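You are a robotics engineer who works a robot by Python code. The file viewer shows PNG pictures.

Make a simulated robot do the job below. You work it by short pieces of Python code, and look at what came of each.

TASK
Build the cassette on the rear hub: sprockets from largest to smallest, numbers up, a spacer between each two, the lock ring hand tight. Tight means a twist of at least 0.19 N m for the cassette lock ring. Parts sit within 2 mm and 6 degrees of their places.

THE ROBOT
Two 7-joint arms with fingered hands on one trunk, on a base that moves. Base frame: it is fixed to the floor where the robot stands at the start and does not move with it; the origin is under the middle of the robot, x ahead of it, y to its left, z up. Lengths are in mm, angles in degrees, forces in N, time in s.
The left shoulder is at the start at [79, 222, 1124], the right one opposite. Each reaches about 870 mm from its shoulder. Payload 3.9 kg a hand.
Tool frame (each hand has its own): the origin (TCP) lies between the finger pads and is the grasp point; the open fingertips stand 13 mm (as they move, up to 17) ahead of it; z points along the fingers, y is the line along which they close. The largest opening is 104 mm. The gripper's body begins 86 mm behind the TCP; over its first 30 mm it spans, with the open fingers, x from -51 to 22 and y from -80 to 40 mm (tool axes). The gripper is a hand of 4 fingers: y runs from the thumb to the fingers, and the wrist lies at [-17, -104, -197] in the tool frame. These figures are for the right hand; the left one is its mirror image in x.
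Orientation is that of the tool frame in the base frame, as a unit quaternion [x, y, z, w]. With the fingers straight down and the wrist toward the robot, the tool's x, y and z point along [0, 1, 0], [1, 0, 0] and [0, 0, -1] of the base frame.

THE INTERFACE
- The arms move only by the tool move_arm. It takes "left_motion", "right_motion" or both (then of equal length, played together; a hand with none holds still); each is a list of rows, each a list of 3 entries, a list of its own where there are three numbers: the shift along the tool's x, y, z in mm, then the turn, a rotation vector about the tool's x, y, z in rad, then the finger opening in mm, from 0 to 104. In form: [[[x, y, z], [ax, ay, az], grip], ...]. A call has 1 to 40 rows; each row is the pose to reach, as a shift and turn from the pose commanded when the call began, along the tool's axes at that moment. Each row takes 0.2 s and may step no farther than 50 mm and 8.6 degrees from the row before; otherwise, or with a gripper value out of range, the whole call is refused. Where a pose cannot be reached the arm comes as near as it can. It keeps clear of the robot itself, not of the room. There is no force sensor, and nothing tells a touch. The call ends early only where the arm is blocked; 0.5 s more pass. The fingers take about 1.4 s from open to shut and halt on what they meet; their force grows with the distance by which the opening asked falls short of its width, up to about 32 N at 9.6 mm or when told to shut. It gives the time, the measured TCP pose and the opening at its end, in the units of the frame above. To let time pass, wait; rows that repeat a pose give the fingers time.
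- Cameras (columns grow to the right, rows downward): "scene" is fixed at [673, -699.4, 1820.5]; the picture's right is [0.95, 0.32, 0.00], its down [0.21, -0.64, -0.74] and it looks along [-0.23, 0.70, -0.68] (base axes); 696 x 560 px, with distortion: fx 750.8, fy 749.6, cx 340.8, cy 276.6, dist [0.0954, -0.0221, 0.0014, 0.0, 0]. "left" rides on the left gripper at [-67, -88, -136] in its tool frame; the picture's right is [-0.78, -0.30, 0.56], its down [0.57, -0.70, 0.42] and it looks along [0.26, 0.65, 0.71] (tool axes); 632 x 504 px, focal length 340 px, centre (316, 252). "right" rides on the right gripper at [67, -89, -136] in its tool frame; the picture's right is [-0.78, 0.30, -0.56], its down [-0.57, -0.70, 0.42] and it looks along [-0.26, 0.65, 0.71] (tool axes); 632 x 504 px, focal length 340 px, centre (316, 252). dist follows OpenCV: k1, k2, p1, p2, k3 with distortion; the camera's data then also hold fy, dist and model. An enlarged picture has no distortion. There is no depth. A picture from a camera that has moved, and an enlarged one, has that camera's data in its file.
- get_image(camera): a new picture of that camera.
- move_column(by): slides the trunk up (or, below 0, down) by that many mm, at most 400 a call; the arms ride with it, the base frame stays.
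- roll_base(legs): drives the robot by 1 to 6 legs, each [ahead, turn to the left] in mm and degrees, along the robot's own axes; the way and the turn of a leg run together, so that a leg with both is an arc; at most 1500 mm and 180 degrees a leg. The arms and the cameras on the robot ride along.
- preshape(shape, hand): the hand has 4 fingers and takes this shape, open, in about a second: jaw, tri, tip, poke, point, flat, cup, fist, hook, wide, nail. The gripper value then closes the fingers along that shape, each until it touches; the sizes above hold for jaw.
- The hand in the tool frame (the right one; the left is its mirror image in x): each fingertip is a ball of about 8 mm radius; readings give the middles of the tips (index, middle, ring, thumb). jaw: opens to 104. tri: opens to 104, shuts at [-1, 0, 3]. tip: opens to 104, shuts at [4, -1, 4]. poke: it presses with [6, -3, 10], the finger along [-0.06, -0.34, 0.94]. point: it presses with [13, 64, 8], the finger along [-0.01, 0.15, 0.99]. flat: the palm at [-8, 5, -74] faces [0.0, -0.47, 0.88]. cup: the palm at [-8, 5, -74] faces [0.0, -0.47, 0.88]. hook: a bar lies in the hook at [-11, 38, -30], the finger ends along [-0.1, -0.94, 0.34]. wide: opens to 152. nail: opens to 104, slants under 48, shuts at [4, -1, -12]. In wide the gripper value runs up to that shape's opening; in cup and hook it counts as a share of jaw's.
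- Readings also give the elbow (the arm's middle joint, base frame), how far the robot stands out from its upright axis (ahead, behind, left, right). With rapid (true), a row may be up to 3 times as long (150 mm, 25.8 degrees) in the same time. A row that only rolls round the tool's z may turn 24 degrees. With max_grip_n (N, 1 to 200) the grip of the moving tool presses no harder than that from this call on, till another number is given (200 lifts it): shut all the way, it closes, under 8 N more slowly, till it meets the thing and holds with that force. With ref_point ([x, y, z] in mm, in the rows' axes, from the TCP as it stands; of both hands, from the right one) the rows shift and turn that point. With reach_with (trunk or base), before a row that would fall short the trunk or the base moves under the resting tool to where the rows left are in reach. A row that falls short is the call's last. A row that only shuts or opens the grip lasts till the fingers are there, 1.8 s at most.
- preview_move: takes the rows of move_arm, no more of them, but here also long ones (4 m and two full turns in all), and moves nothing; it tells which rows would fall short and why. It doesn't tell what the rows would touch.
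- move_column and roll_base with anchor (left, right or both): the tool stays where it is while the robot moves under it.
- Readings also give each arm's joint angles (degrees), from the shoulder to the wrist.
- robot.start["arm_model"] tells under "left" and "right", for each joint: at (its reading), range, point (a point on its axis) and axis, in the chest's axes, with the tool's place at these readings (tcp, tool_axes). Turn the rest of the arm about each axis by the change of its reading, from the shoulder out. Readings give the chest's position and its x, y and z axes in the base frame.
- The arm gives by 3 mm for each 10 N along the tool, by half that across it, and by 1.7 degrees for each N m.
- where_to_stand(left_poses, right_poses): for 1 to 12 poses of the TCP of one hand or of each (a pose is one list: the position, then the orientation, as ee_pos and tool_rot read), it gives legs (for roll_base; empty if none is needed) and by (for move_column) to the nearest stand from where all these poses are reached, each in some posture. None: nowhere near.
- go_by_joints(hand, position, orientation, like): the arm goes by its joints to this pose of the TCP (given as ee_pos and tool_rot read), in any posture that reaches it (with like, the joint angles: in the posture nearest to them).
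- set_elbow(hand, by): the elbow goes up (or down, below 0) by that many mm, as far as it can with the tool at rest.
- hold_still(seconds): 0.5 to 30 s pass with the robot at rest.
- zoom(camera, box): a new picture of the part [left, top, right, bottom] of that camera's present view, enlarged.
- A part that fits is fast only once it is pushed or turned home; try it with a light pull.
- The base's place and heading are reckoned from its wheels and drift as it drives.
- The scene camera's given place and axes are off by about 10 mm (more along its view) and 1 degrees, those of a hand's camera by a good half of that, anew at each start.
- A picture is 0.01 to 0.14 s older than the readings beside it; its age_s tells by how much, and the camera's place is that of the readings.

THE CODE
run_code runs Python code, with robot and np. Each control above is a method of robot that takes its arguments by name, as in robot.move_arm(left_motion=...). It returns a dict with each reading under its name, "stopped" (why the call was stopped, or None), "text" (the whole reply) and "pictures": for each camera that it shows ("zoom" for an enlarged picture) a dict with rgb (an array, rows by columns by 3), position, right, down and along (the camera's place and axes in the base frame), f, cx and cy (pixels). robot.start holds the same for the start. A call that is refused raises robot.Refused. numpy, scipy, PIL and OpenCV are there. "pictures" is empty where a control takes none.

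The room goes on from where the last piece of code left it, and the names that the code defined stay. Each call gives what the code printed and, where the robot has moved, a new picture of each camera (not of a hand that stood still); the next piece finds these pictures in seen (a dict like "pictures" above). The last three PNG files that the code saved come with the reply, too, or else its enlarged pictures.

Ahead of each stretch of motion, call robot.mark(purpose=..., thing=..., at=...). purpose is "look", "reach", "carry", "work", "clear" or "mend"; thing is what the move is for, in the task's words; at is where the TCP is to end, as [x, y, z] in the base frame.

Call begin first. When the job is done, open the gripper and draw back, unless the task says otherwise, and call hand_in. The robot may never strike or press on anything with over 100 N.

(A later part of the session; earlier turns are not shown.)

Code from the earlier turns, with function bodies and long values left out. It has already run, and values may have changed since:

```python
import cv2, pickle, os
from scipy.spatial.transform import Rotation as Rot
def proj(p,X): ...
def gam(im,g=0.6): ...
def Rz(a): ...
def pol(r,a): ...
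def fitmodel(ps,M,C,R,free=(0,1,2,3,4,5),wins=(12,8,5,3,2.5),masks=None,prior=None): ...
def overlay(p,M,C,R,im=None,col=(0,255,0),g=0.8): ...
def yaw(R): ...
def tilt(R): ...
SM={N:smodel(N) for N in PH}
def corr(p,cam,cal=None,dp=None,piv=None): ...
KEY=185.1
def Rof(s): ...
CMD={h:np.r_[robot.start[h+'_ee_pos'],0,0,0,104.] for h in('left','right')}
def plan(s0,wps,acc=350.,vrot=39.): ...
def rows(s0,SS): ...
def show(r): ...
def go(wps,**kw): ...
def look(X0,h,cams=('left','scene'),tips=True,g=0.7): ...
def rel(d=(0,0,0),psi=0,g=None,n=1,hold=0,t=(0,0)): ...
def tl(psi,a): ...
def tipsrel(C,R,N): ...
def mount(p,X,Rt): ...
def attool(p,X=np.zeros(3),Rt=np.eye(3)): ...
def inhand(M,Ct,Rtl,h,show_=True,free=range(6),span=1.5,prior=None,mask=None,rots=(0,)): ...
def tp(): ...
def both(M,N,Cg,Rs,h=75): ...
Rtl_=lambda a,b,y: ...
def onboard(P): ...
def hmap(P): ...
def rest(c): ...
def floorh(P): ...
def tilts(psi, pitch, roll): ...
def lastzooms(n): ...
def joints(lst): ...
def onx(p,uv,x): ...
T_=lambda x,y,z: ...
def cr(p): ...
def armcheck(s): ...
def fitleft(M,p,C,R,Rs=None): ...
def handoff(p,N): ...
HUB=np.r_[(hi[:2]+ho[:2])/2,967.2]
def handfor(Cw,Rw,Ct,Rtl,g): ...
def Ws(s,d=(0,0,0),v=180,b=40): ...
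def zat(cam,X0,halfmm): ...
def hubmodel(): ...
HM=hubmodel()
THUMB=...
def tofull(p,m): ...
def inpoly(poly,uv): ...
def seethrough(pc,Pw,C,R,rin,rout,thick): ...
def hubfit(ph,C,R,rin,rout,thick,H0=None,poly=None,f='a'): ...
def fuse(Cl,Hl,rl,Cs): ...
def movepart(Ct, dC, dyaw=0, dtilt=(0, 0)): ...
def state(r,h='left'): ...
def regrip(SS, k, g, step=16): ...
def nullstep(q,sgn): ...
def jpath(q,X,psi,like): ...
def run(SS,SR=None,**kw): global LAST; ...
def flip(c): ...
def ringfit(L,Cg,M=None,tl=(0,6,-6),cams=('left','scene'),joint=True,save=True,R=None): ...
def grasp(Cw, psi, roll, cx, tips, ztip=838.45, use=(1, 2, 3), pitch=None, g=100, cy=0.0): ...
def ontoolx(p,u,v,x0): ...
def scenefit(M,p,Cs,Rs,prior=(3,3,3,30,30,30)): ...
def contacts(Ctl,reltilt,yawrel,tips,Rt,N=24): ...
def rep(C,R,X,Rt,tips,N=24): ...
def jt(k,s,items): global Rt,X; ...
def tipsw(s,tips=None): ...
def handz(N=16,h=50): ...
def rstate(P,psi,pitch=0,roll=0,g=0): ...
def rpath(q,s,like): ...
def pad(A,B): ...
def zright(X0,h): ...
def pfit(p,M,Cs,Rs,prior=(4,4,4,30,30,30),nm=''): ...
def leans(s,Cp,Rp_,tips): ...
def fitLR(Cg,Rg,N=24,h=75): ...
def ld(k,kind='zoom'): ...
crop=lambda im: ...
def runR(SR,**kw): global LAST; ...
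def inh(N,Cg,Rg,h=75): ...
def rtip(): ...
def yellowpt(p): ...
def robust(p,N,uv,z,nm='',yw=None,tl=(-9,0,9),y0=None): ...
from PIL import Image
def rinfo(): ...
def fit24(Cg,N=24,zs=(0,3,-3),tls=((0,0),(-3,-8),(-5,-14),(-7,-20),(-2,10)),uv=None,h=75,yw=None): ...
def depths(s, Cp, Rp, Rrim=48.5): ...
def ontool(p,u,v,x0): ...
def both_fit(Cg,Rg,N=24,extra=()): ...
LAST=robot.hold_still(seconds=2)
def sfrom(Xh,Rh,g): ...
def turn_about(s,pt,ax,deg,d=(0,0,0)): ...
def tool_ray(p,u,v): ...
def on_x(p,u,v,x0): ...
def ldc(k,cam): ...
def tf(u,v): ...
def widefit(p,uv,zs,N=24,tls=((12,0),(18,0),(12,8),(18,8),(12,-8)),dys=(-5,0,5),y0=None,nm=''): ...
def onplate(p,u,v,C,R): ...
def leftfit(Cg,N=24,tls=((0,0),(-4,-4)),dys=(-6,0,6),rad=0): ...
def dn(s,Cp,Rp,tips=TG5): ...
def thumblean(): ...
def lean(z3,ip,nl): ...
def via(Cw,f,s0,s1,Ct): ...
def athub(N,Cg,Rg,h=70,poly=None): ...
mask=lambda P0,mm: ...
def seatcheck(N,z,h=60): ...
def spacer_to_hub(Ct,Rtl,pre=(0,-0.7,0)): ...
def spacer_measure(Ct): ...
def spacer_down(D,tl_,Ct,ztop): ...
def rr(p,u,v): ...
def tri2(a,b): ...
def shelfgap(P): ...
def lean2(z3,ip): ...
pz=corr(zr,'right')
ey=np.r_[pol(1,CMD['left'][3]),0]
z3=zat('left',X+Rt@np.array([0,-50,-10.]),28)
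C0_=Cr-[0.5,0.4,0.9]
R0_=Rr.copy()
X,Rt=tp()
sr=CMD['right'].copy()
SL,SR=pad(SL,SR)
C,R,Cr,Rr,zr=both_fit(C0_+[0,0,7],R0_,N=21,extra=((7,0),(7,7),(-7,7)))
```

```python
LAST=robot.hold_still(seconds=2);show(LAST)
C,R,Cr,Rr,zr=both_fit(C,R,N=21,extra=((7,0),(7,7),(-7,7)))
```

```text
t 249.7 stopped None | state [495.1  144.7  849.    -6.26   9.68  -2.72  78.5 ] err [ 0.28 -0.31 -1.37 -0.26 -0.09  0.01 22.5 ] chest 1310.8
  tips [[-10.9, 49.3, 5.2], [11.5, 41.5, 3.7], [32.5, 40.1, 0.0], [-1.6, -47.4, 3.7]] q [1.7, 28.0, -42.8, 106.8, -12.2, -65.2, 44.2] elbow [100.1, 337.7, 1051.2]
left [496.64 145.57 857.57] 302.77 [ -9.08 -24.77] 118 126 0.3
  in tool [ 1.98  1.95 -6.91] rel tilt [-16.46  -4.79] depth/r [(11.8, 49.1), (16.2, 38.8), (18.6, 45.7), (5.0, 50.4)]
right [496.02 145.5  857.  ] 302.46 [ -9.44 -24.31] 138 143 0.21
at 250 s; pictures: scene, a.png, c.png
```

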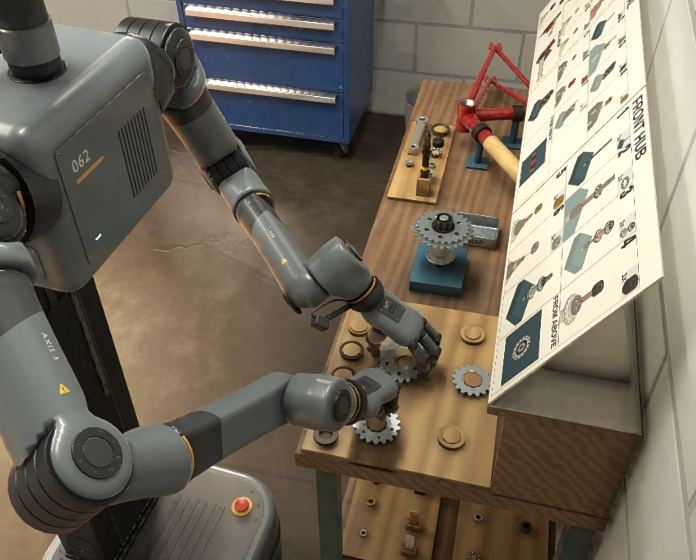

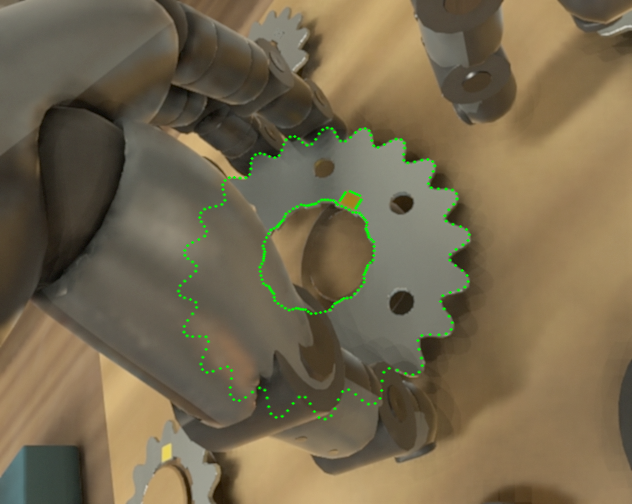

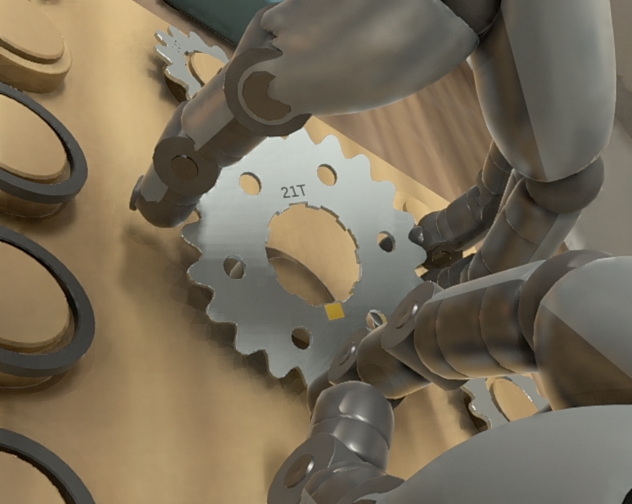

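```python
X,Rt=tp();Ct=Rt.T@(C-X)+[0,0,-1.5];Rtl=Rot.from_rotvec(np.radians([1.8,0,0])).as_matrix()@Rt.T@R
print('rel',np.degrees(Rtl[:2,2]))
def hubpose(Ct,Rtl,dz,g,tl=3,az=60):
    sh=handfor(HUB+[0,0,dz],Rz(KEY),Ct,Rtl,g)
    ex=np.r_[pol(1,sh[3]+az),0];Rw=Rot.from_rotvec(np.radians(tl)*np.cross(ex,[0,0,1])).as_matrix()@Rz(KEY)
    return handfor(HUB+[0,0,dz],Rw,Ct,Rtl,g),Rw
sh,Rw=hubpose(Ct,Rtl,12,56);print(sh,tilt(Rw),tipsw(sh))
s0=CMD['left'].copy()
wp=[Ws(via([494,150,900],0.1,s0,sh,Ct),v=110,b=25),Ws(via([485,250,990],0.5,s0,sh,Ct),v=150,b=45),Ws(via([495,360,1010],0.88,s0,sh,Ct),v=150,b=30),Ws(via([502,409,1005],1,s0,sh,Ct),v=130,b=12),Ws(sh,v=70)]
SL=plan(s0,wp)
sp=np.r_[400,-170,985,40,tilts(40,2,0),104]
SR=plan(CMD['right'],[Ws(CMD['right'],(-25,-60,55),v=150,b=35),Ws(sp,v=180)])
SL,SR=pad(SL,SR);print(len(SL))
PTS=np.array([[17,-104,-197],[17,-84,-170],[10,-60,-120],[0,-69,-70],[51,0,-100]])
for s in SL[::2]:
    T=tipsw(s);print((s[:3]+Rof(s)@Ct).round(0),s[3:6].round(0),T[:,2].min().round(0),shelfgap(s[:3]+PTS@Rof(s).T))
print(robot.preview_move(left_motion=rows(CMD['left'],SL),right_motion=rows(CMD['right'],SR))['text'][:100])
```

```text
rel [-16.46  -3.08]
[ 499.65  412.77  971.58 -120.67    8.58   11.31   56.  ] [-1.48  2.61] [[464.24 376.6  967.82]
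 [487.26 372.05 964.04]
 [506.25 362.38 962.55]
 [521.91 454.77 969.7 ]]
18
[496. 146. 866.] [-8. 10. -2.] 852.0 [235. 203. 210. 218. 141.]
[493. 159. 907.] [-21.  10.  -1.] 890.0 [245. 215. 202. 213. 129.]
[490. 192. 938.] [-37.   9.   1.] 918.0 [242. 215. 177. 200. 103.]
[487. 226. 968.] [-52.   9.   3.] 947.0 [232. 209. 178. 167. 107.]
[487. 261. 990.] [-68.   9.   5.] 969.0 [212. 194. 170. 160. 106.]
[490. 300. 999.] [-83.   9.   7.] 979.0 [179. 166. 150. 140.  98.]
[ 493.  339. 1006.] [-98.   9.   9.] 988.0 [144. 137. 129. 118.  92.]
[ 498.  384. 1008.] [-114.    9.   10.] 990.0 [106. 105. 103.  92.  85.]
[502. 409. 987.] [-121.    9.   11.] 970.0 [78. 79. 81. 68. 70.]
every row is in reach
left fingertips at the last pose, as now bent (base frame): [[464.0, 377.0, 96
at 250 s; pictures: scene
```

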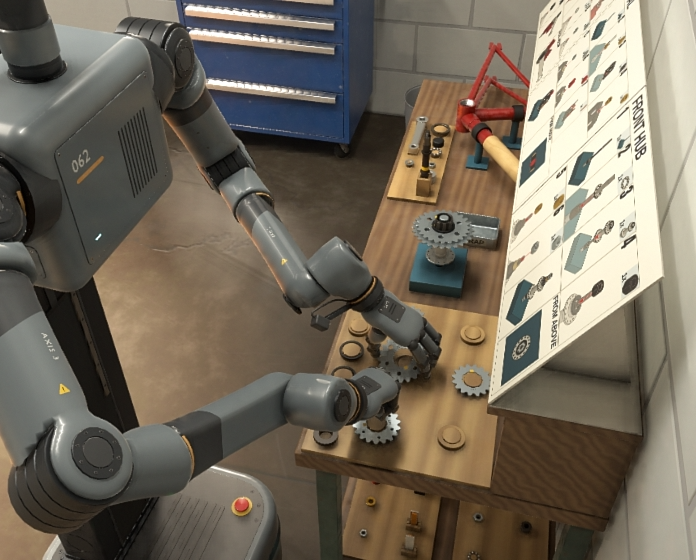

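```python
robot.mark(purpose='carry',thing='21T sprocket',at=sh[:3].tolist())
run(SL,SR)
L,Cl,Rl,Cs,Rs=athub(21,HUB+[0,0,12],Rw,h=62)
```

```text
t 253.8 stopped None | state [ 499.8   412.7   972.2  -120.48    8.35   11.41   76.  ] err [ 0.15 -0.07  0.62  0.19 -0.23  0.11 20.  ] chest 1311.5
  tips [[-10.9, 49.3, 5.2], [11.5, 41.5, 3.7], [32.5, 40.1, 0.0], [-0.1, -47.2, 3.1]] q [46.7, 60.7, -46.5, 65.0, 105.3, -107.3, -103.8] elbow [262.1, 435.8, 1240.6]
left [502.11 408.3  977.01] 185.39 [-1.61  5.26] 119 124 0.26
scene [502.31 407.34 977.9 ] 182.84 [-3.14  5.58] 54 74 0.72
  in tool [ 2.92  2.46 -6.39] rel tilt [-17.78  -5.09] depth/r [(10.8, 49.0), (15.7, 38.1), (18.6, 44.6), (3.6, 50.5)]
at 254 s; pictures: scene, right, left, a.png, b.png
```

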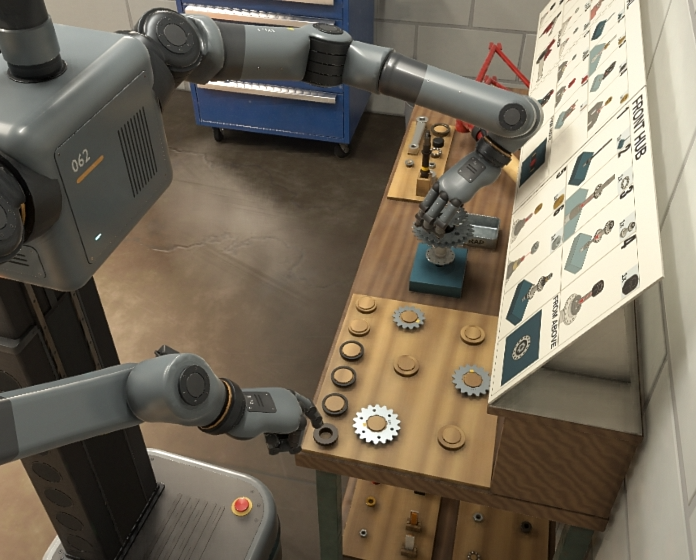

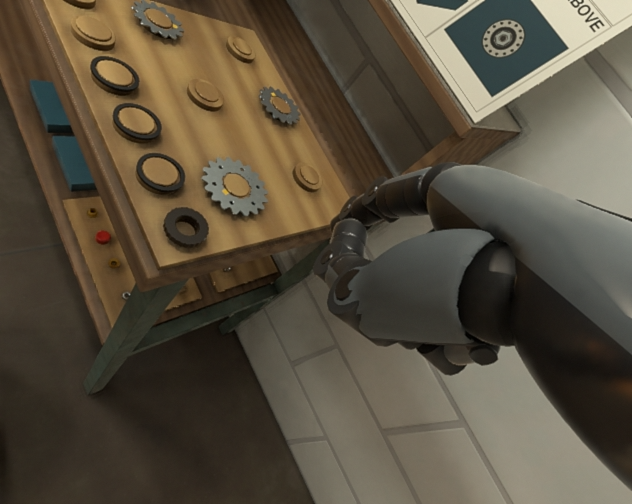

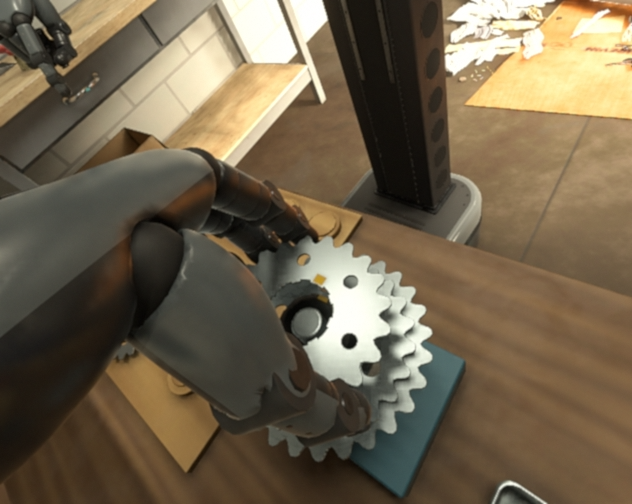

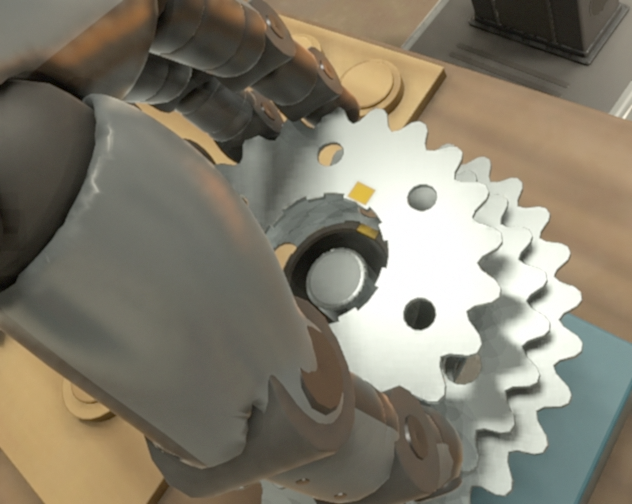

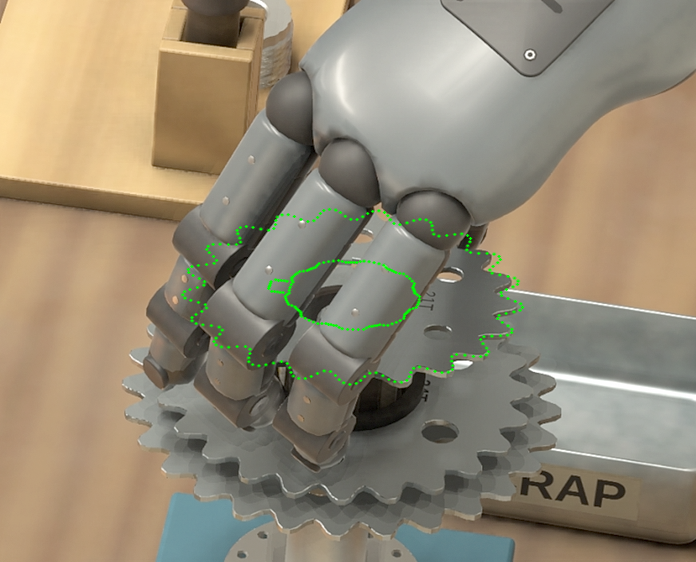

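```python
import inspect
print(Cl,yaw(Rl),tilt(Rl))
ph=zat('left',HUB+[0,0,3],30)
out=hubfit(ph,Cl,Rl,16.6,46,2.0);print(out)
```

```text
[502.11 408.3  977.01] 185.38647724933426 [-1.61  5.26]
hub seen [501.73 408.5  967.2 ] 27 37 1.01
(array([501.73, 408.5 , 967.2 ]), array([-0.08, -0.52, -0.85]))
at 254 s; pictures: a.png
```

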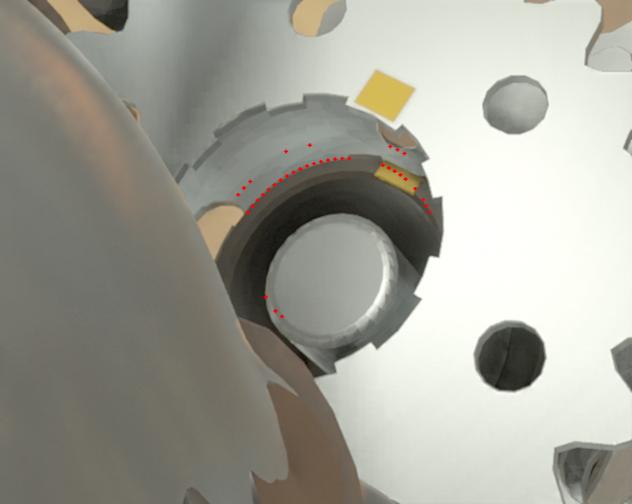

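```python
L2=look(Cl,55,('left','scene'),tips=False);X,Rt=tp()
pl=corr(attool(L2['left'],X,Rt),'left');ps=corr(L2['scene'],'scene')
Cl2,Rl2=pfit(pl,SM[21],[Cl],[Rl],nm='left')
Image.fromarray(overlay(pl,SM[21],Cl2,Rl2,g=0.7)).save('a.png')
Image.fromarray(overlay(ps,SM[21],Cl2,Rl2,g=0.7)).save('b.png')
Image.fromarray(gam(ps['rgb'],0.7)).save('c.png')
```

```text
left [502.09 408.31 976.95] 185.4 [-1.58  5.31] 118 122 0.23
at 254 s; pictures: a.png, b.png, c.png
```

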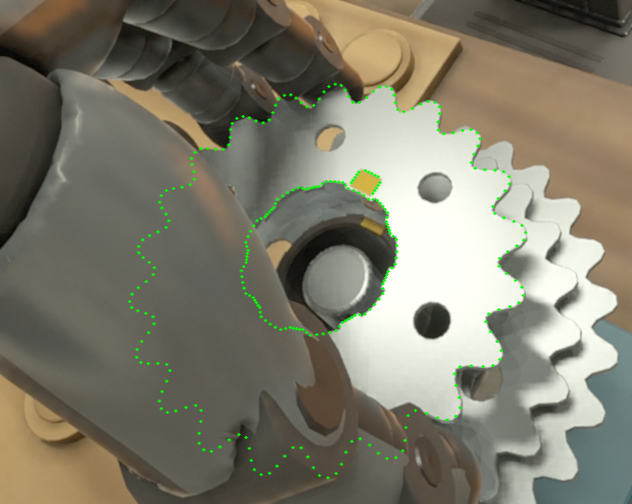

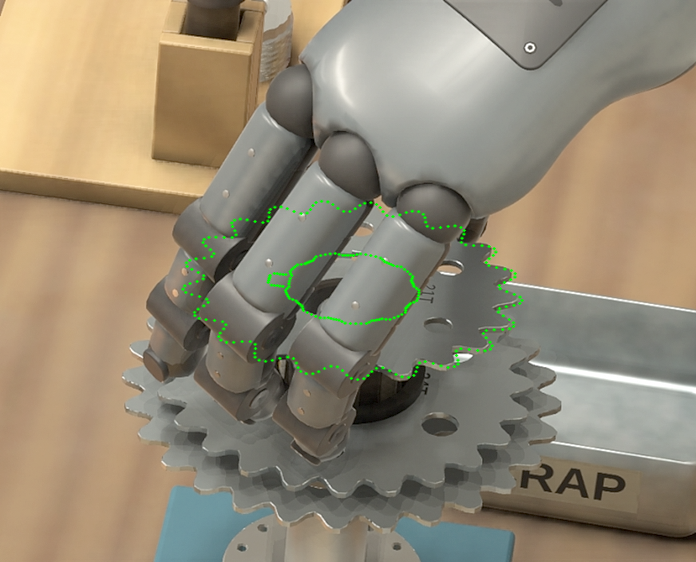

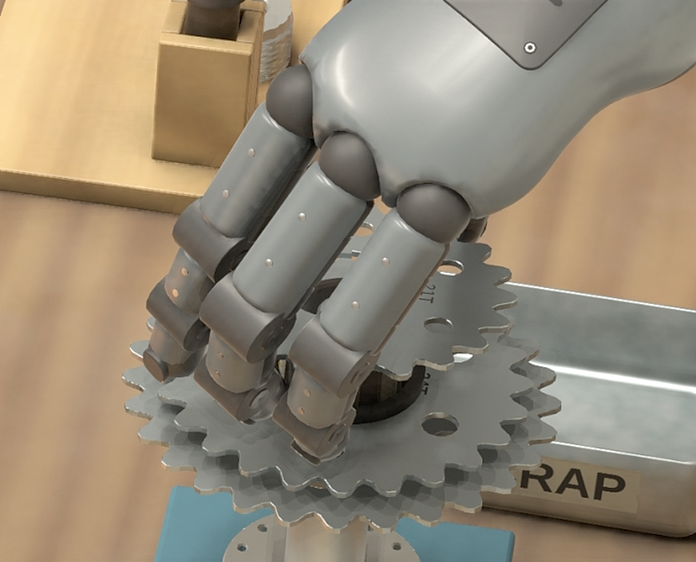

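```python
poly=np.array([[478,232],[560,232],[560,400],[378,400],[385,340],[420,290],[450,245]],float)
mk=lambda P0,m: inpoly(poly,m)
# shift in the picture plane only
res=[]
for c0 in (Cl2,Cl2-1.2*ps['right']):
    c,r_,i=fitmodel([ps],SM[21],c0.copy(),Rl2,free=(0,1,5),wins=(8,5,3,2.5),masks=[mk]);print(c,yaw(r_),i['inl'],i['n'],i['med']);res.append((c,r_))
    c,r_,i=fitmodel([ps],SM[21],c0.copy(),Rl2,free=(0,1),wins=(8,5,3,2.5),masks=[mk]);print(c,yaw(r_),i['inl'],i['n'],i['med']);res.append((c,r_))
Cs=res[-1][0]
Image.fromarray(overlay(ps,SM[21],*res[-1],g=0.7)).save('b.png')
Hl,rl=out
D=fuse(Cl2,Hl,rl,Cs);print(D)
# 24T as a reference in both views
c24,r24,i=fitmodel([ps],SM[24],np.r_[HUB[:2],947.8],Rz(KEY),free=(0,1,5),wins=(8,5,3),masks=[lambda P0,m:(m[:,1]>385)|(m[:,0]>490)&(m[:,1]>350)]);print('24T scene',c24,yaw(r24),i['inl'],i['n'],i['med'])
c24l,r24l,i=fitmodel([pl],SM[24],np.r_[HUB[:2],947.8],Rz(KEY),free=(0,1),wins=(8,5,3),masks=[lambda P0,m:(m[:,0]>470)&(m[:,1]>140)&(m[:,1]<450)&~((m[:,0]<530)&(m[:,1]>170)&(m[:,1]<350))]);print('24T left',c24l,i['inl'],i['n'],i['med'])
Image.fromarray(overlay(pl,SM[24],c24l,r24l,g=0.7)).save('a.png')
```

```text
[500.73 408.84 976.95] 185.73797897430705 22 25 0.22
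[500.55 409.17 976.95] 185.39581713444096 22 24 0.16
[500.64 408.9  976.97] 185.75823232976063 21 24 0.22
[500.56 409.14 976.97] 185.39581713444096 22 23 0.15
offset: left only [ 0.36 -0.19  9.75] fused [ 0.37 -0.1   9.9 ] [-1.32 -0.2  10.12]
[-0.47 -0.15 10.01]
24T scene [501.93 409.01 947.8 ] 184.55894850144142 29 34 0.28
24T left [503.37 409.53 947.8 ] 9 17 1.36
at 254 s; pictures: b.png, a.png
```

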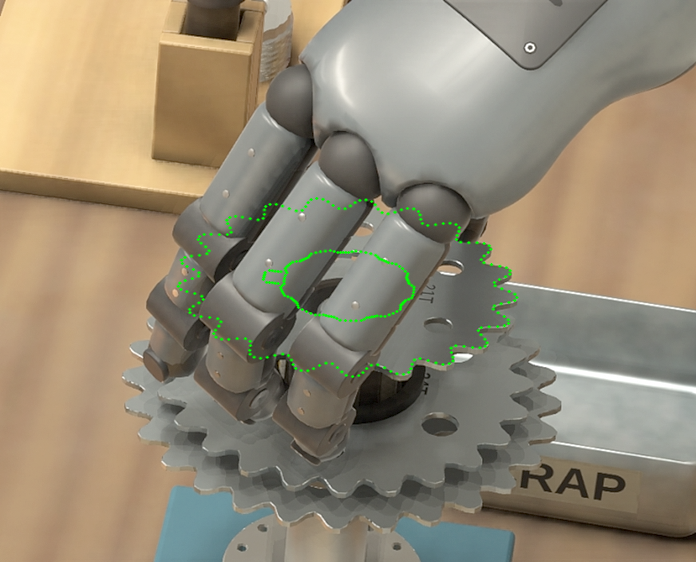

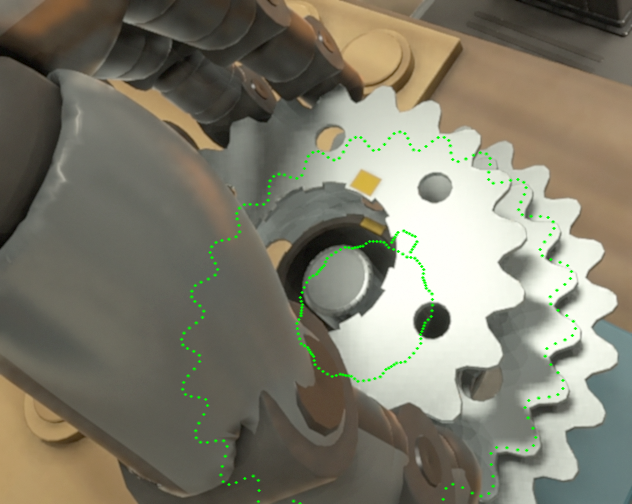

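```python
P0,N0,K=HM[:3]
for k in np.unique(K):
    q=P0[K==k];print(k,len(q),'r',np.hypot(q[:,0],q[:,1]).round(1).min(),np.hypot(q[:,0],q[:,1]).round(1).max(),'z',q[:,2].min(),q[:,2].max())
print(np.unique(np.c_[np.hypot(P0[:,0],P0[:,1]).round(1),P0[:,2].round(1)],axis=0))
plh=corr(attool(ph,X,Rt),'left')
im=gam(ph['rgb'],0.5);im=cv2.resize(im,None,fx=2,fy=2,interpolation=cv2.INTER_CUBIC)
for u in proj(plh,Hl+P0@Rz(KEY).T): cv2.circle(im,(int((u[0]*2+.5)*16),int((u[1]*2+.5)*16)),20,(255,0,0),-1,cv2.LINE_AA,4)
Image.fromarray(im).save('a.png')
c28,r28,i=fitmodel([pl],SM[28],np.r_[HUB[:2],942.3],Rz(KEY),free=(0,1,5),wins=(8,5,3),masks=[lambda P0,m:(m[:,0]>505)&(m[:,1]>130)&(m[:,1]<480)&(np.hypot(P0[:,0],P0[:,1])>50)]);print('28T left',c28,yaw(r28),i['inl'],i['n'],i['med'])
Image.fromarray(overlay(pl,SM[28],c28,r28,g=0.7)).save('b.png')
c28s,r28s,i=fitmodel([ps],SM[28],np.r_[HUB[:2],942.3],Rz(KEY),free=(0,1,5),wins=(8,5,3),masks=[lambda P0,m:(m[:,1]>385)&(np.hypot(P0[:,0],P0[:,1])>50)]);print('28T scene',c28s,yaw(r28s),i['inl'],i['n'],i['med'])
Image.fromarray(overlay(ps,SM[28],c28s,r28s,g=0.7)).save('c.png')
```

```text
0 97 r 8.5 17.3 z -0.6 0.6496189386959941
2 90 r 13.7 13.7 z -0.3 -0.3
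[[ 8.5  0.6]
 [13.7 -0.3]
 [16.1  0.4]
 [17.3 -0.6]]
28T left [503.54 410.43 942.3 ] 185.03469621289892 33 33 0.17
28T scene [501.92 408.92 942.3 ] 184.82913528386808 32 34 0.21
at 254 s; pictures: a.png, b.png, c.png
```

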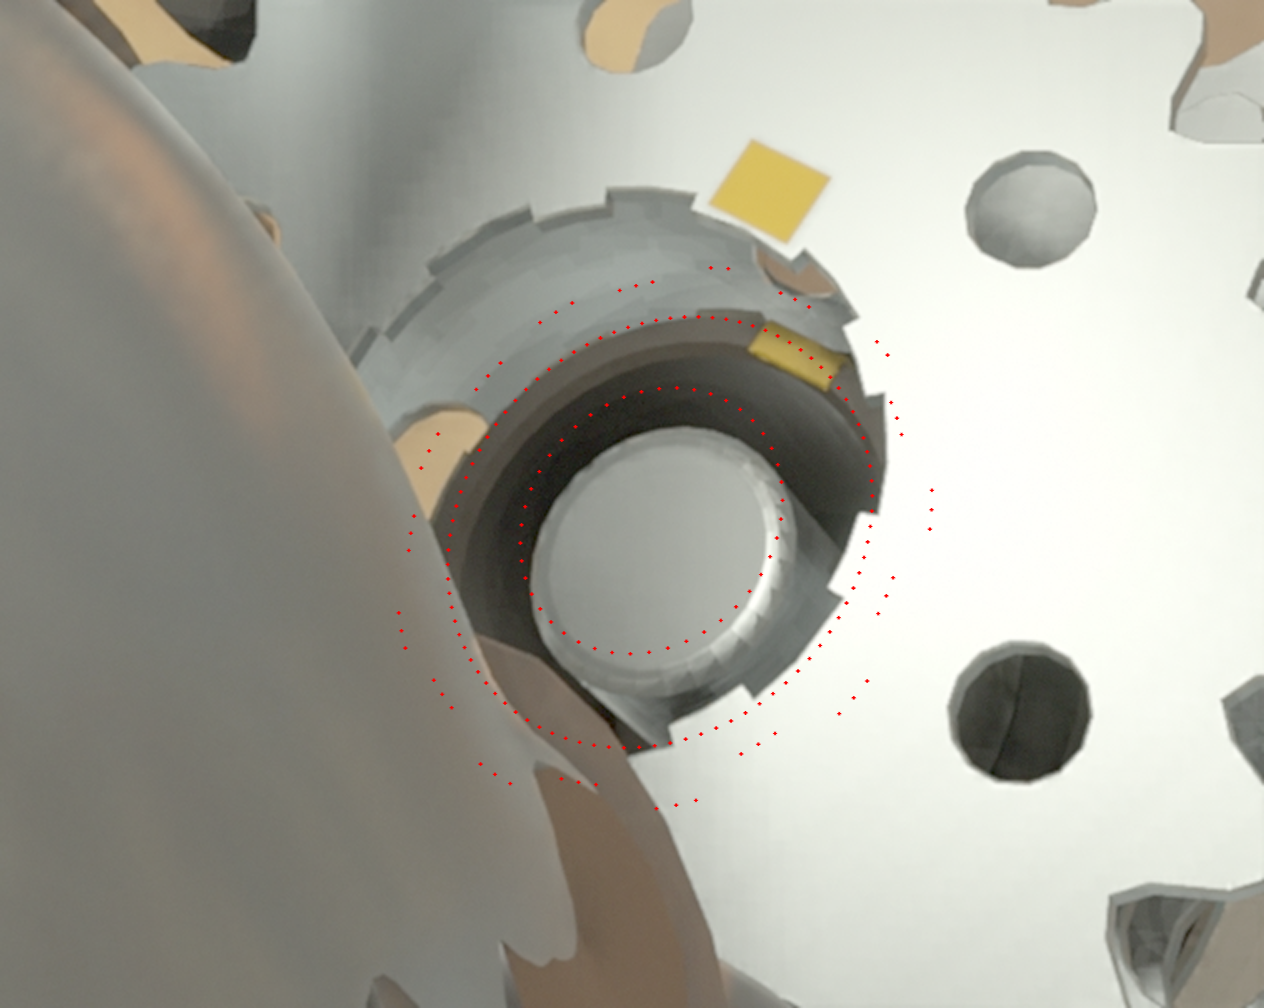

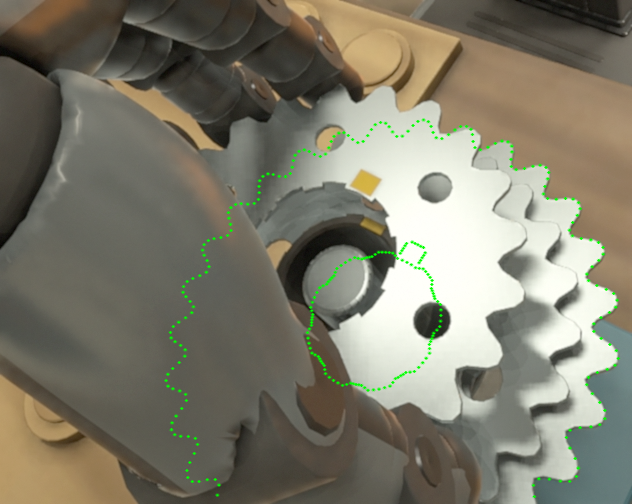

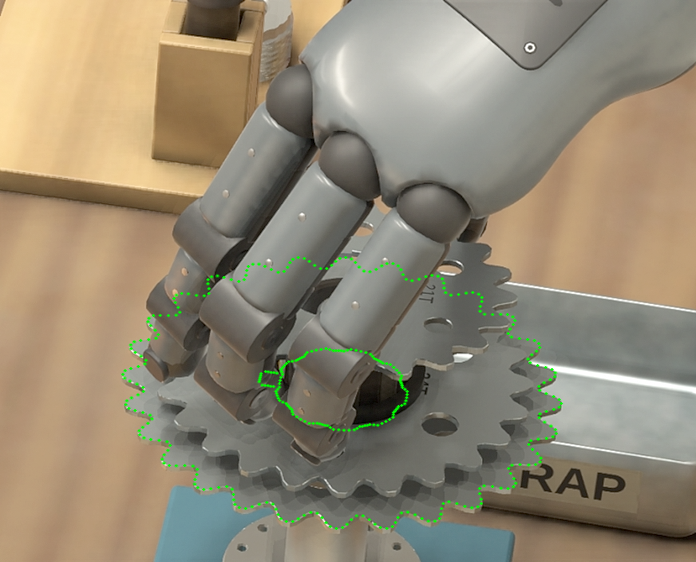

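```python
Hl,rl=hubfit(ph,Cl2,Rl2,16.6,46,2.0,H0=np.array([503.5,410.3,967.2]))
D=fuse(Cl2,Hl,rl,Cs);print(D)
r28v=(c28-pl['position']);r28v/=np.linalg.norm(r28v);print(fuse(Cl2,c28+[0,0,24.9],r28v,Cs))
print(dn(CMD['left'],Cl2,Rl2,LAST['left_fingertips']), tipsw(CMD['left']))
```

```text
hub seen [503.35 411.02 967.2 ] 54 55 0.34
offset: left only [-1.27 -2.71  9.75] fused [-1.13 -1.77 11.33] [-1.07 -1.77 11.32]
[-1.1  -1.77 11.33]
offset: left only [-1.45 -2.12  9.75] fused [-1.36 -1.44 11.08] [-1.12 -1.42 11.06]
[-1.24 -1.43 11.07]
[11.0, 15.8, 18.7, 3.4] [[464.24 376.6  967.82]
 [487.26 372.05 964.04]
 [506.25 362.38 962.55]
 [523.17 453.77 969.91]]
at 254 s; pictures: a.png
```

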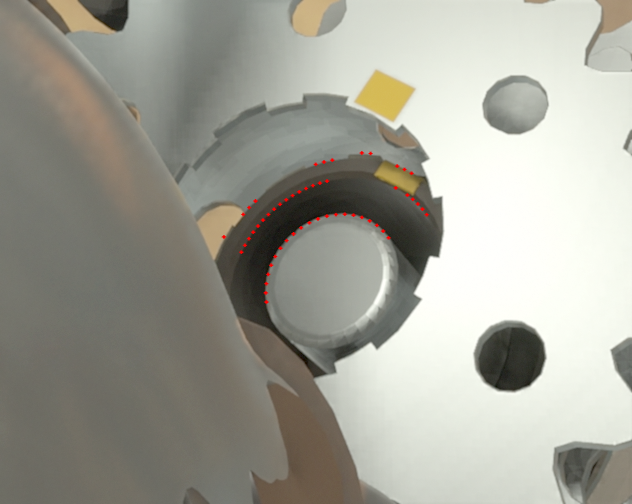

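```python
Ct=Rt.T@(Cl2-X);Rtl=Rt.T@Rl2
s1=movepart(Ct,[1.1,1.7,-6.0],dyaw=-0.3,dtilt=(-0.5,1.5))
robot.mark(purpose='carry',thing='21T sprocket',at=(s1[:3]-[0,0,9]).tolist())
go([Ws(s1,v=16)])
X,Rt=tp();Cg=X+Rt@Ct;Rg=Rt@Rtl
L2=look(Cg,55,('left','scene'),tips=False);ph=zat('left',HUB+[0,0,3],30)
pl=corr(attool(L2['left'],X,Rt),'left');ps=corr(L2['scene'],'scene')
Cl2,Rl2=pfit(pl,SM[21],[Cg],[Rg],nm='left')
```

```text
t 254.8 stopped None | state [ 500.    413.8   965.5  -120.91    9.94   11.8    76.  ] err [-0.74 -0.82 -0.22  0.07 -0.14 -0.01 20.  ] chest 1311.5
  tips [[-10.9, 49.3, 5.2], [11.5, 41.5, 3.7], [32.5, 40.1, 0.0], [-0.1, -47.2, 3.1]] q [47.1, 59.6, -47.5, 64.0, 103.6, -107.3, -104.0] elbow [266.6, 434.7, 1235.3]
left [503.23 410.12 971.21] 184.88 [-1.35  3.83] 117 124 0.23
at 255 s; pictures: scene, left, a.png, b.png
```

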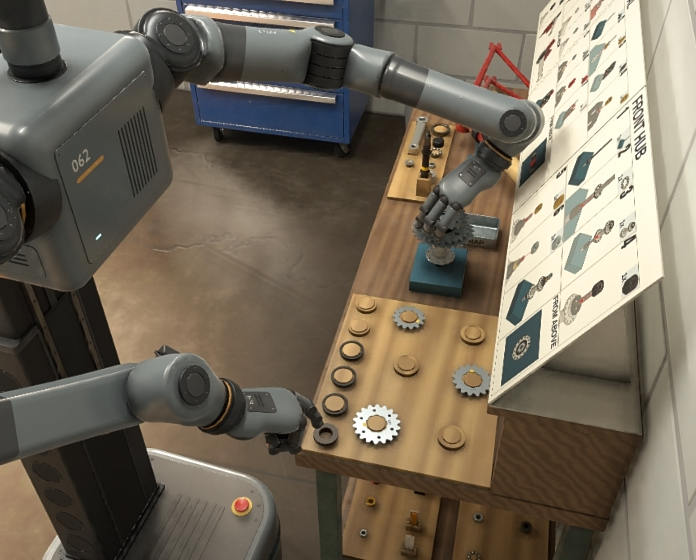

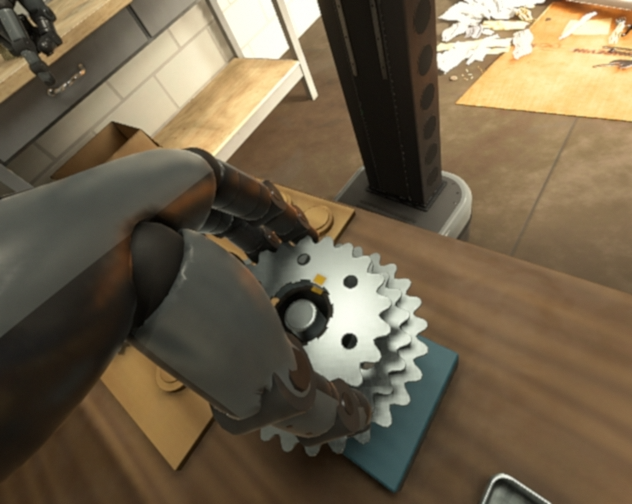

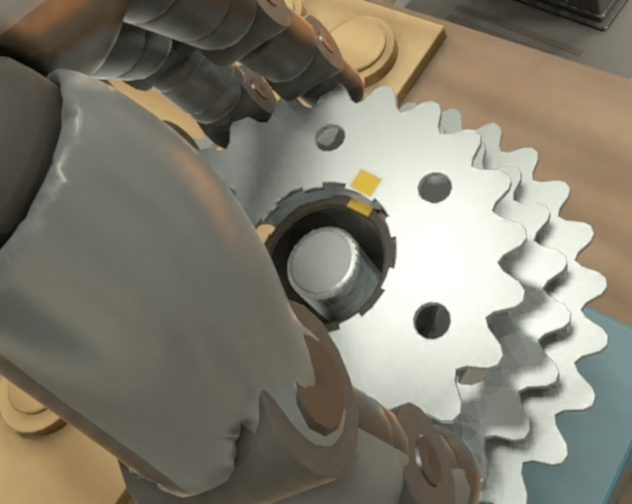

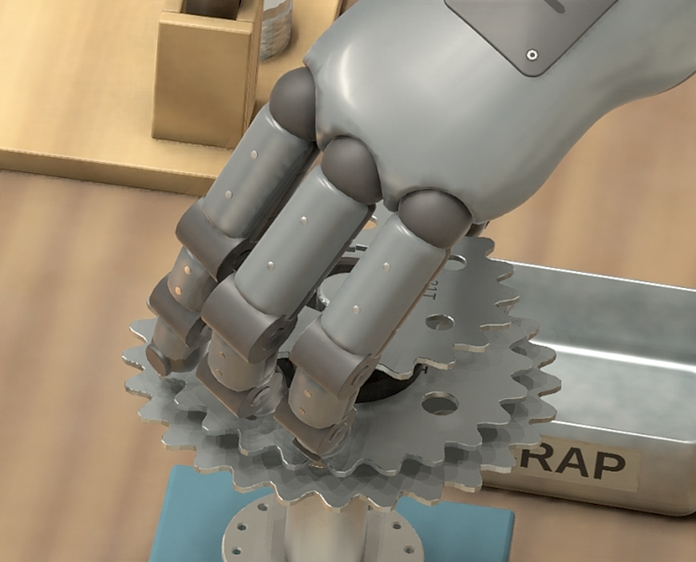

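```python
Hl,rl=hubfit(ph,Cl2,Rl2,16.6,46,2.0,H0=np.array([503.35,411.0,967.2]))
poly=np.array([[478,232],[560,232],[560,400],[378,400],[385,340],[420,290],[450,245]],float)
Cs,r_,i=fitmodel([ps],SM[21],Cl2+[-1.5,0.8,0],Rl2,free=(0,1),wins=(8,5,3,2.5),masks=[lambda P0,m: inpoly(poly,m)]);print(Cs,i['inl'],i['n'],i['med'])
Image.fromarray(overlay(ps,SM[21],Cs,r_,g=0.7)).save('b.png')
D=fuse(Cl2,Hl,rl,Cs);print(D)
```

```text
hub seen [503.58 410.6  967.2 ] 77 78 0.26
[503.79 409.18 971.21] 17 24 0.71
offset: left only [-0.35 -0.48  4.01] fused [-0.29 -0.14  4.57] [ 1.89 -0.04  4.27]
[ 0.8  -0.09  4.42]
at 255 s; pictures: a.png, b.png
```

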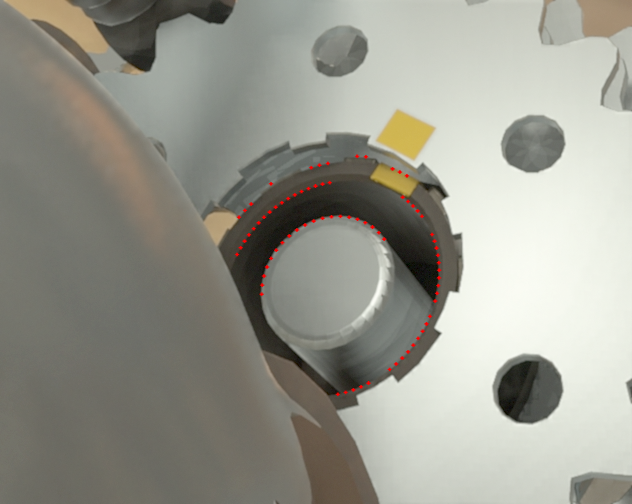

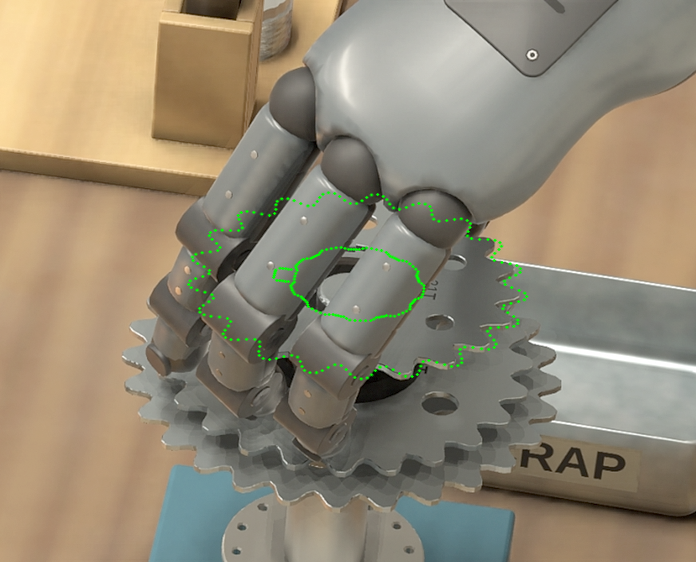

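```python
best=None
for dx in(-1,0,1):
  for dy in(-1,0,1,2):
    c,r_,i=fitmodel([ps],SM[21],np.array([501.7+dx,410+dy,971.21]),Rl2,free=(0,1),wins=(5,3,2.5),masks=[lambda P0,m: inpoly(poly,m)])
    if best is None or i['inl']>best[2]['inl']: best=(c,r_,i)
Cs,r_,i=best;print(Cs,i['inl'],i['n'],i['med'])
Image.fromarray(overlay(ps,SM[21],Cs,r_,g=0.7)).save('b.png')
D=fuse(Cl2,Hl,rl,Cs);print(D)
```

```text
[503.79 409.16 971.21] 18 24 0.7
offset: left only [-0.35 -0.48  4.01] fused [-0.29 -0.15  4.56] [ 1.89 -0.04  4.26]
[ 0.8  -0.1   4.41]
at 255 s; pictures: b.png
```

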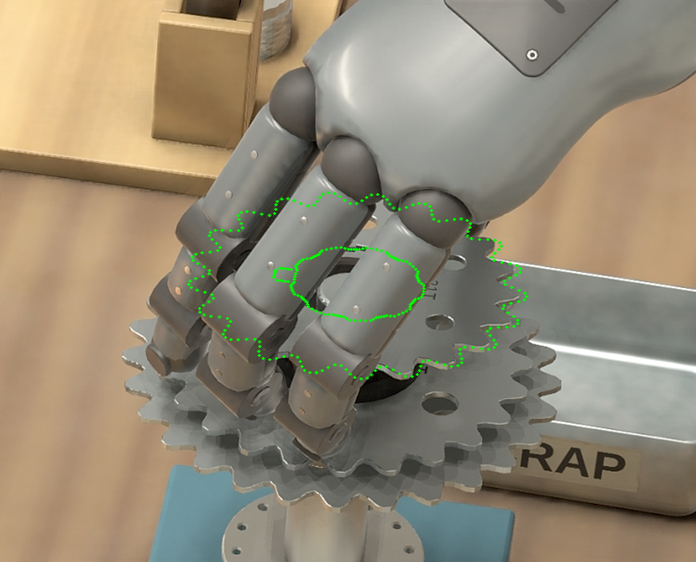

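```python
pz=corr(zat('scene',HUB+[28,-8,2],26),'scene')
Image.fromarray(overlay(pz,SM[21],HUB+[-0.3,-0.15,4.9],Rl2,g=0.7)).save('a.png')
Image.fromarray(gam(pz['rgb'],0.7)).save('b.png')
```

```text
at 255 s; pictures: a.png, b.png
```

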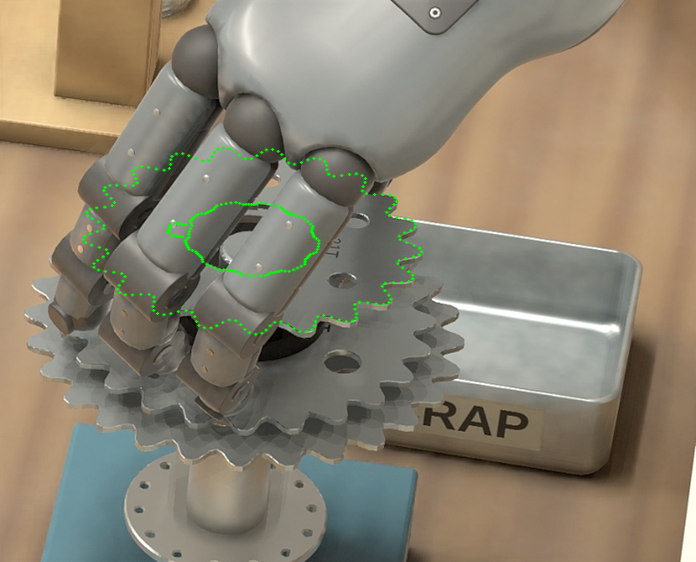

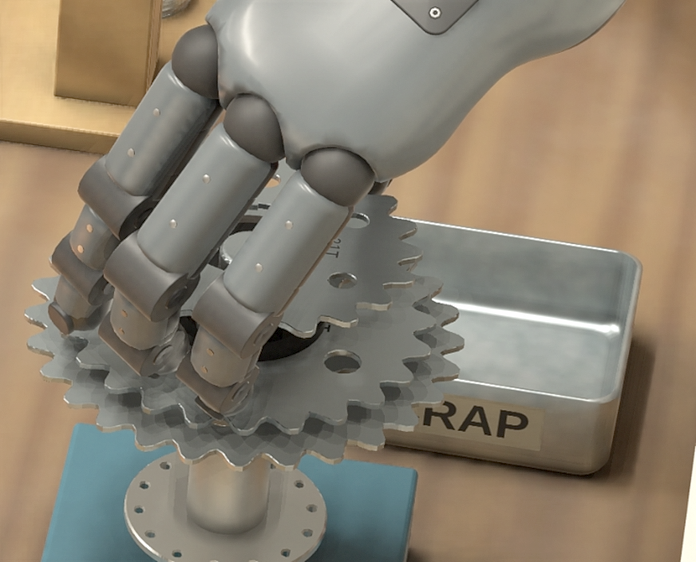

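```python
print(tipsw(CMD['left']))
Ct=Rt.T@(Cl2-X);Rtl=Rt.T@Rl2
s1=movepart(Ct,[0.3,0.15,-2.0],dyaw=0.2);s2=s1.copy();s2[2]-=5.5
go([Ws(s1,v=14,b=1),Ws(s2,v=14)])
X,Rt=tp();Cg=X+Rt@Ct;Rg=Rt@Rtl;print('expected',Cg)
L2=look(Cg,55,('left','scene'),tips=False)
pl=corr(attool(L2['left'],X,Rt),'left');ps=corr(L2['scene'],'scene')
Cl3,Rl3=pfit(pl,SM[21],[Cg,Cg+[0,0,2]],[Rg],nm='left')
```

```text
[[465.03 378.8  961.41]
 [487.98 374.19 957.28]
 [506.89 364.42 955.37]
 [524.53 455.49 964.85]]
t 255.7 stopped None | state [ 499.6   413.7   960.9  -120.88    9.65   11.64   75.7 ] err [-1.42 -1.06  2.68 -0.1  -0.43 -0.17 19.7 ] chest 1312.1
  tips [[-10.9, 49.3, 5.2], [11.5, 41.5, 3.7], [32.5, 40.1, 0.0], [-0.1, -47.2, 3.1]] q [47.1, 58.8, -47.6, 62.7, 103.2, -107.1, -104.8] elbow [268.5, 431.1, 1235.6]
expected [503.5  410.29 963.74]
left [503.55 410.43 963.91] 185.01 [-1.83  4.25] 118 122 0.2
at 256 s; pictures: scene, left, a.png, b.png
```

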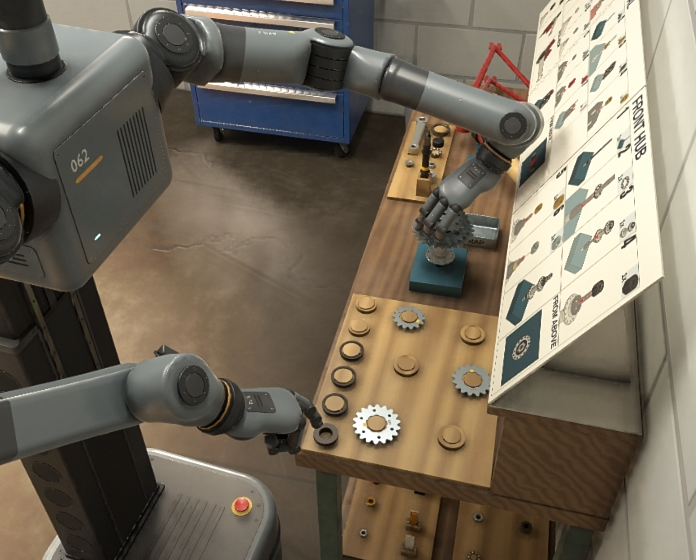

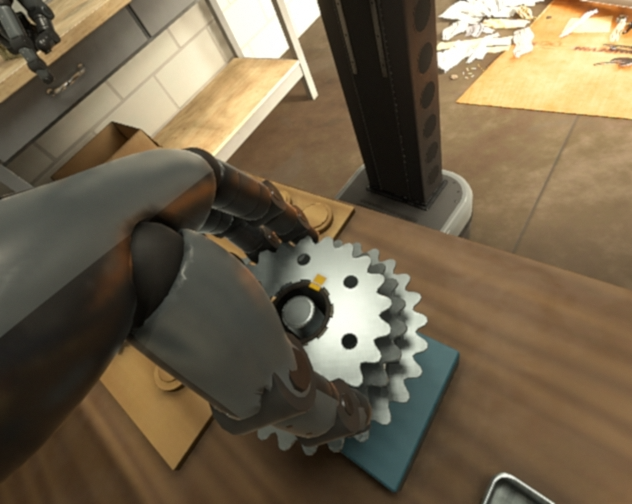

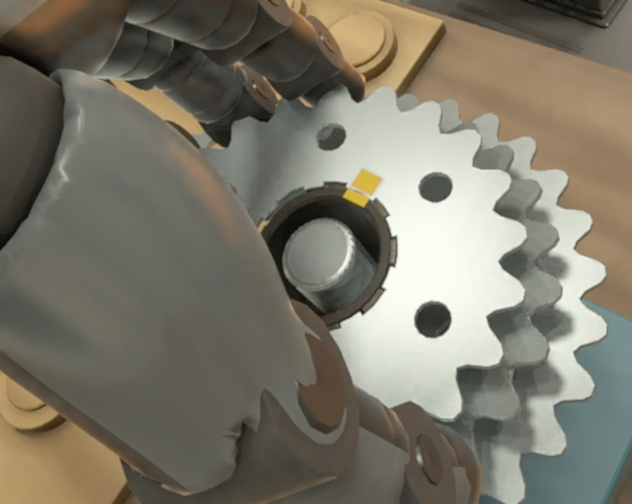

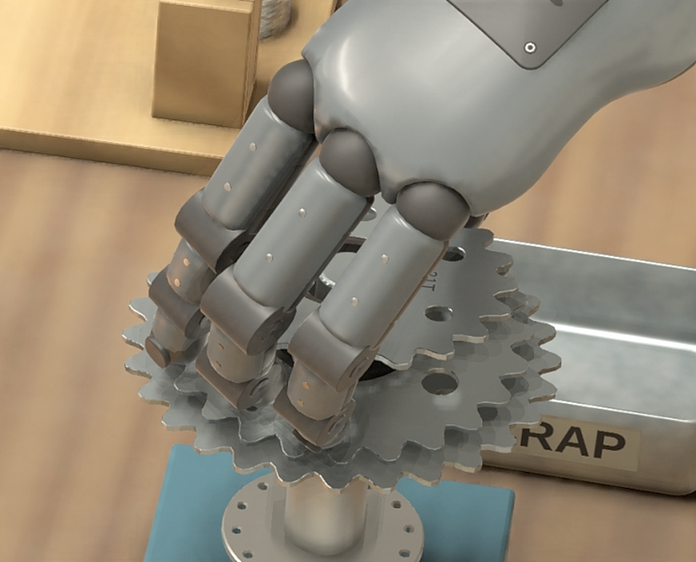

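```python
ph=zat('left',HUB+[0,0,-3],26);plh=corr(attool(ph,X,Rt),'left')
c28,r28,i=fitmodel([pl],SM[28],np.r_[503.5,410.3,939.5],Rz(KEY),free=(0,1,2,5),wins=(12,8,5,3),masks=[lambda P0,m:(m[:,0]>470)&(m[:,1]>100)&(m[:,1]<480)&(np.hypot(P0[:,0],P0[:,1])>50)]);print('28T left',c28,yaw(r28),i['inl'],i['n'],i['med'])
H,_,i=fitmodel([plh],HM,np.array([503.5,410.4,964.3]),Rz(KEY),free=(0,1,2),wins=(12,8,5,3),masks=[lambda P0,m: ~inpoly(THUMB,tofull(plh,m))&(np.hypot(P0[:,0],P0[:,1])<15)]);print(H,i['inl'],i['n'],i['med'],'plate-hub',Cl3-H)
im=gam(ph['rgb'],0.5);im=cv2.resize(im,None,fx=2,fy=2,interpolation=cv2.INTER_CUBIC);Image.fromarray(im).save('a.png')
pz=corr(zat('scene',HUB+[10,-8,0],26),'scene');Image.fromarray(gam(pz['rgb'],0.7)).save('b.png')
```

```text
28T left [503.05 409.71 937.87] 185.03042773860543 36 36 0.2
[503.62 410.77 963.46] 68 72 0.25 plate-hub [-0.07 -0.34  0.45]
at 256 s; pictures: a.png, b.png
```

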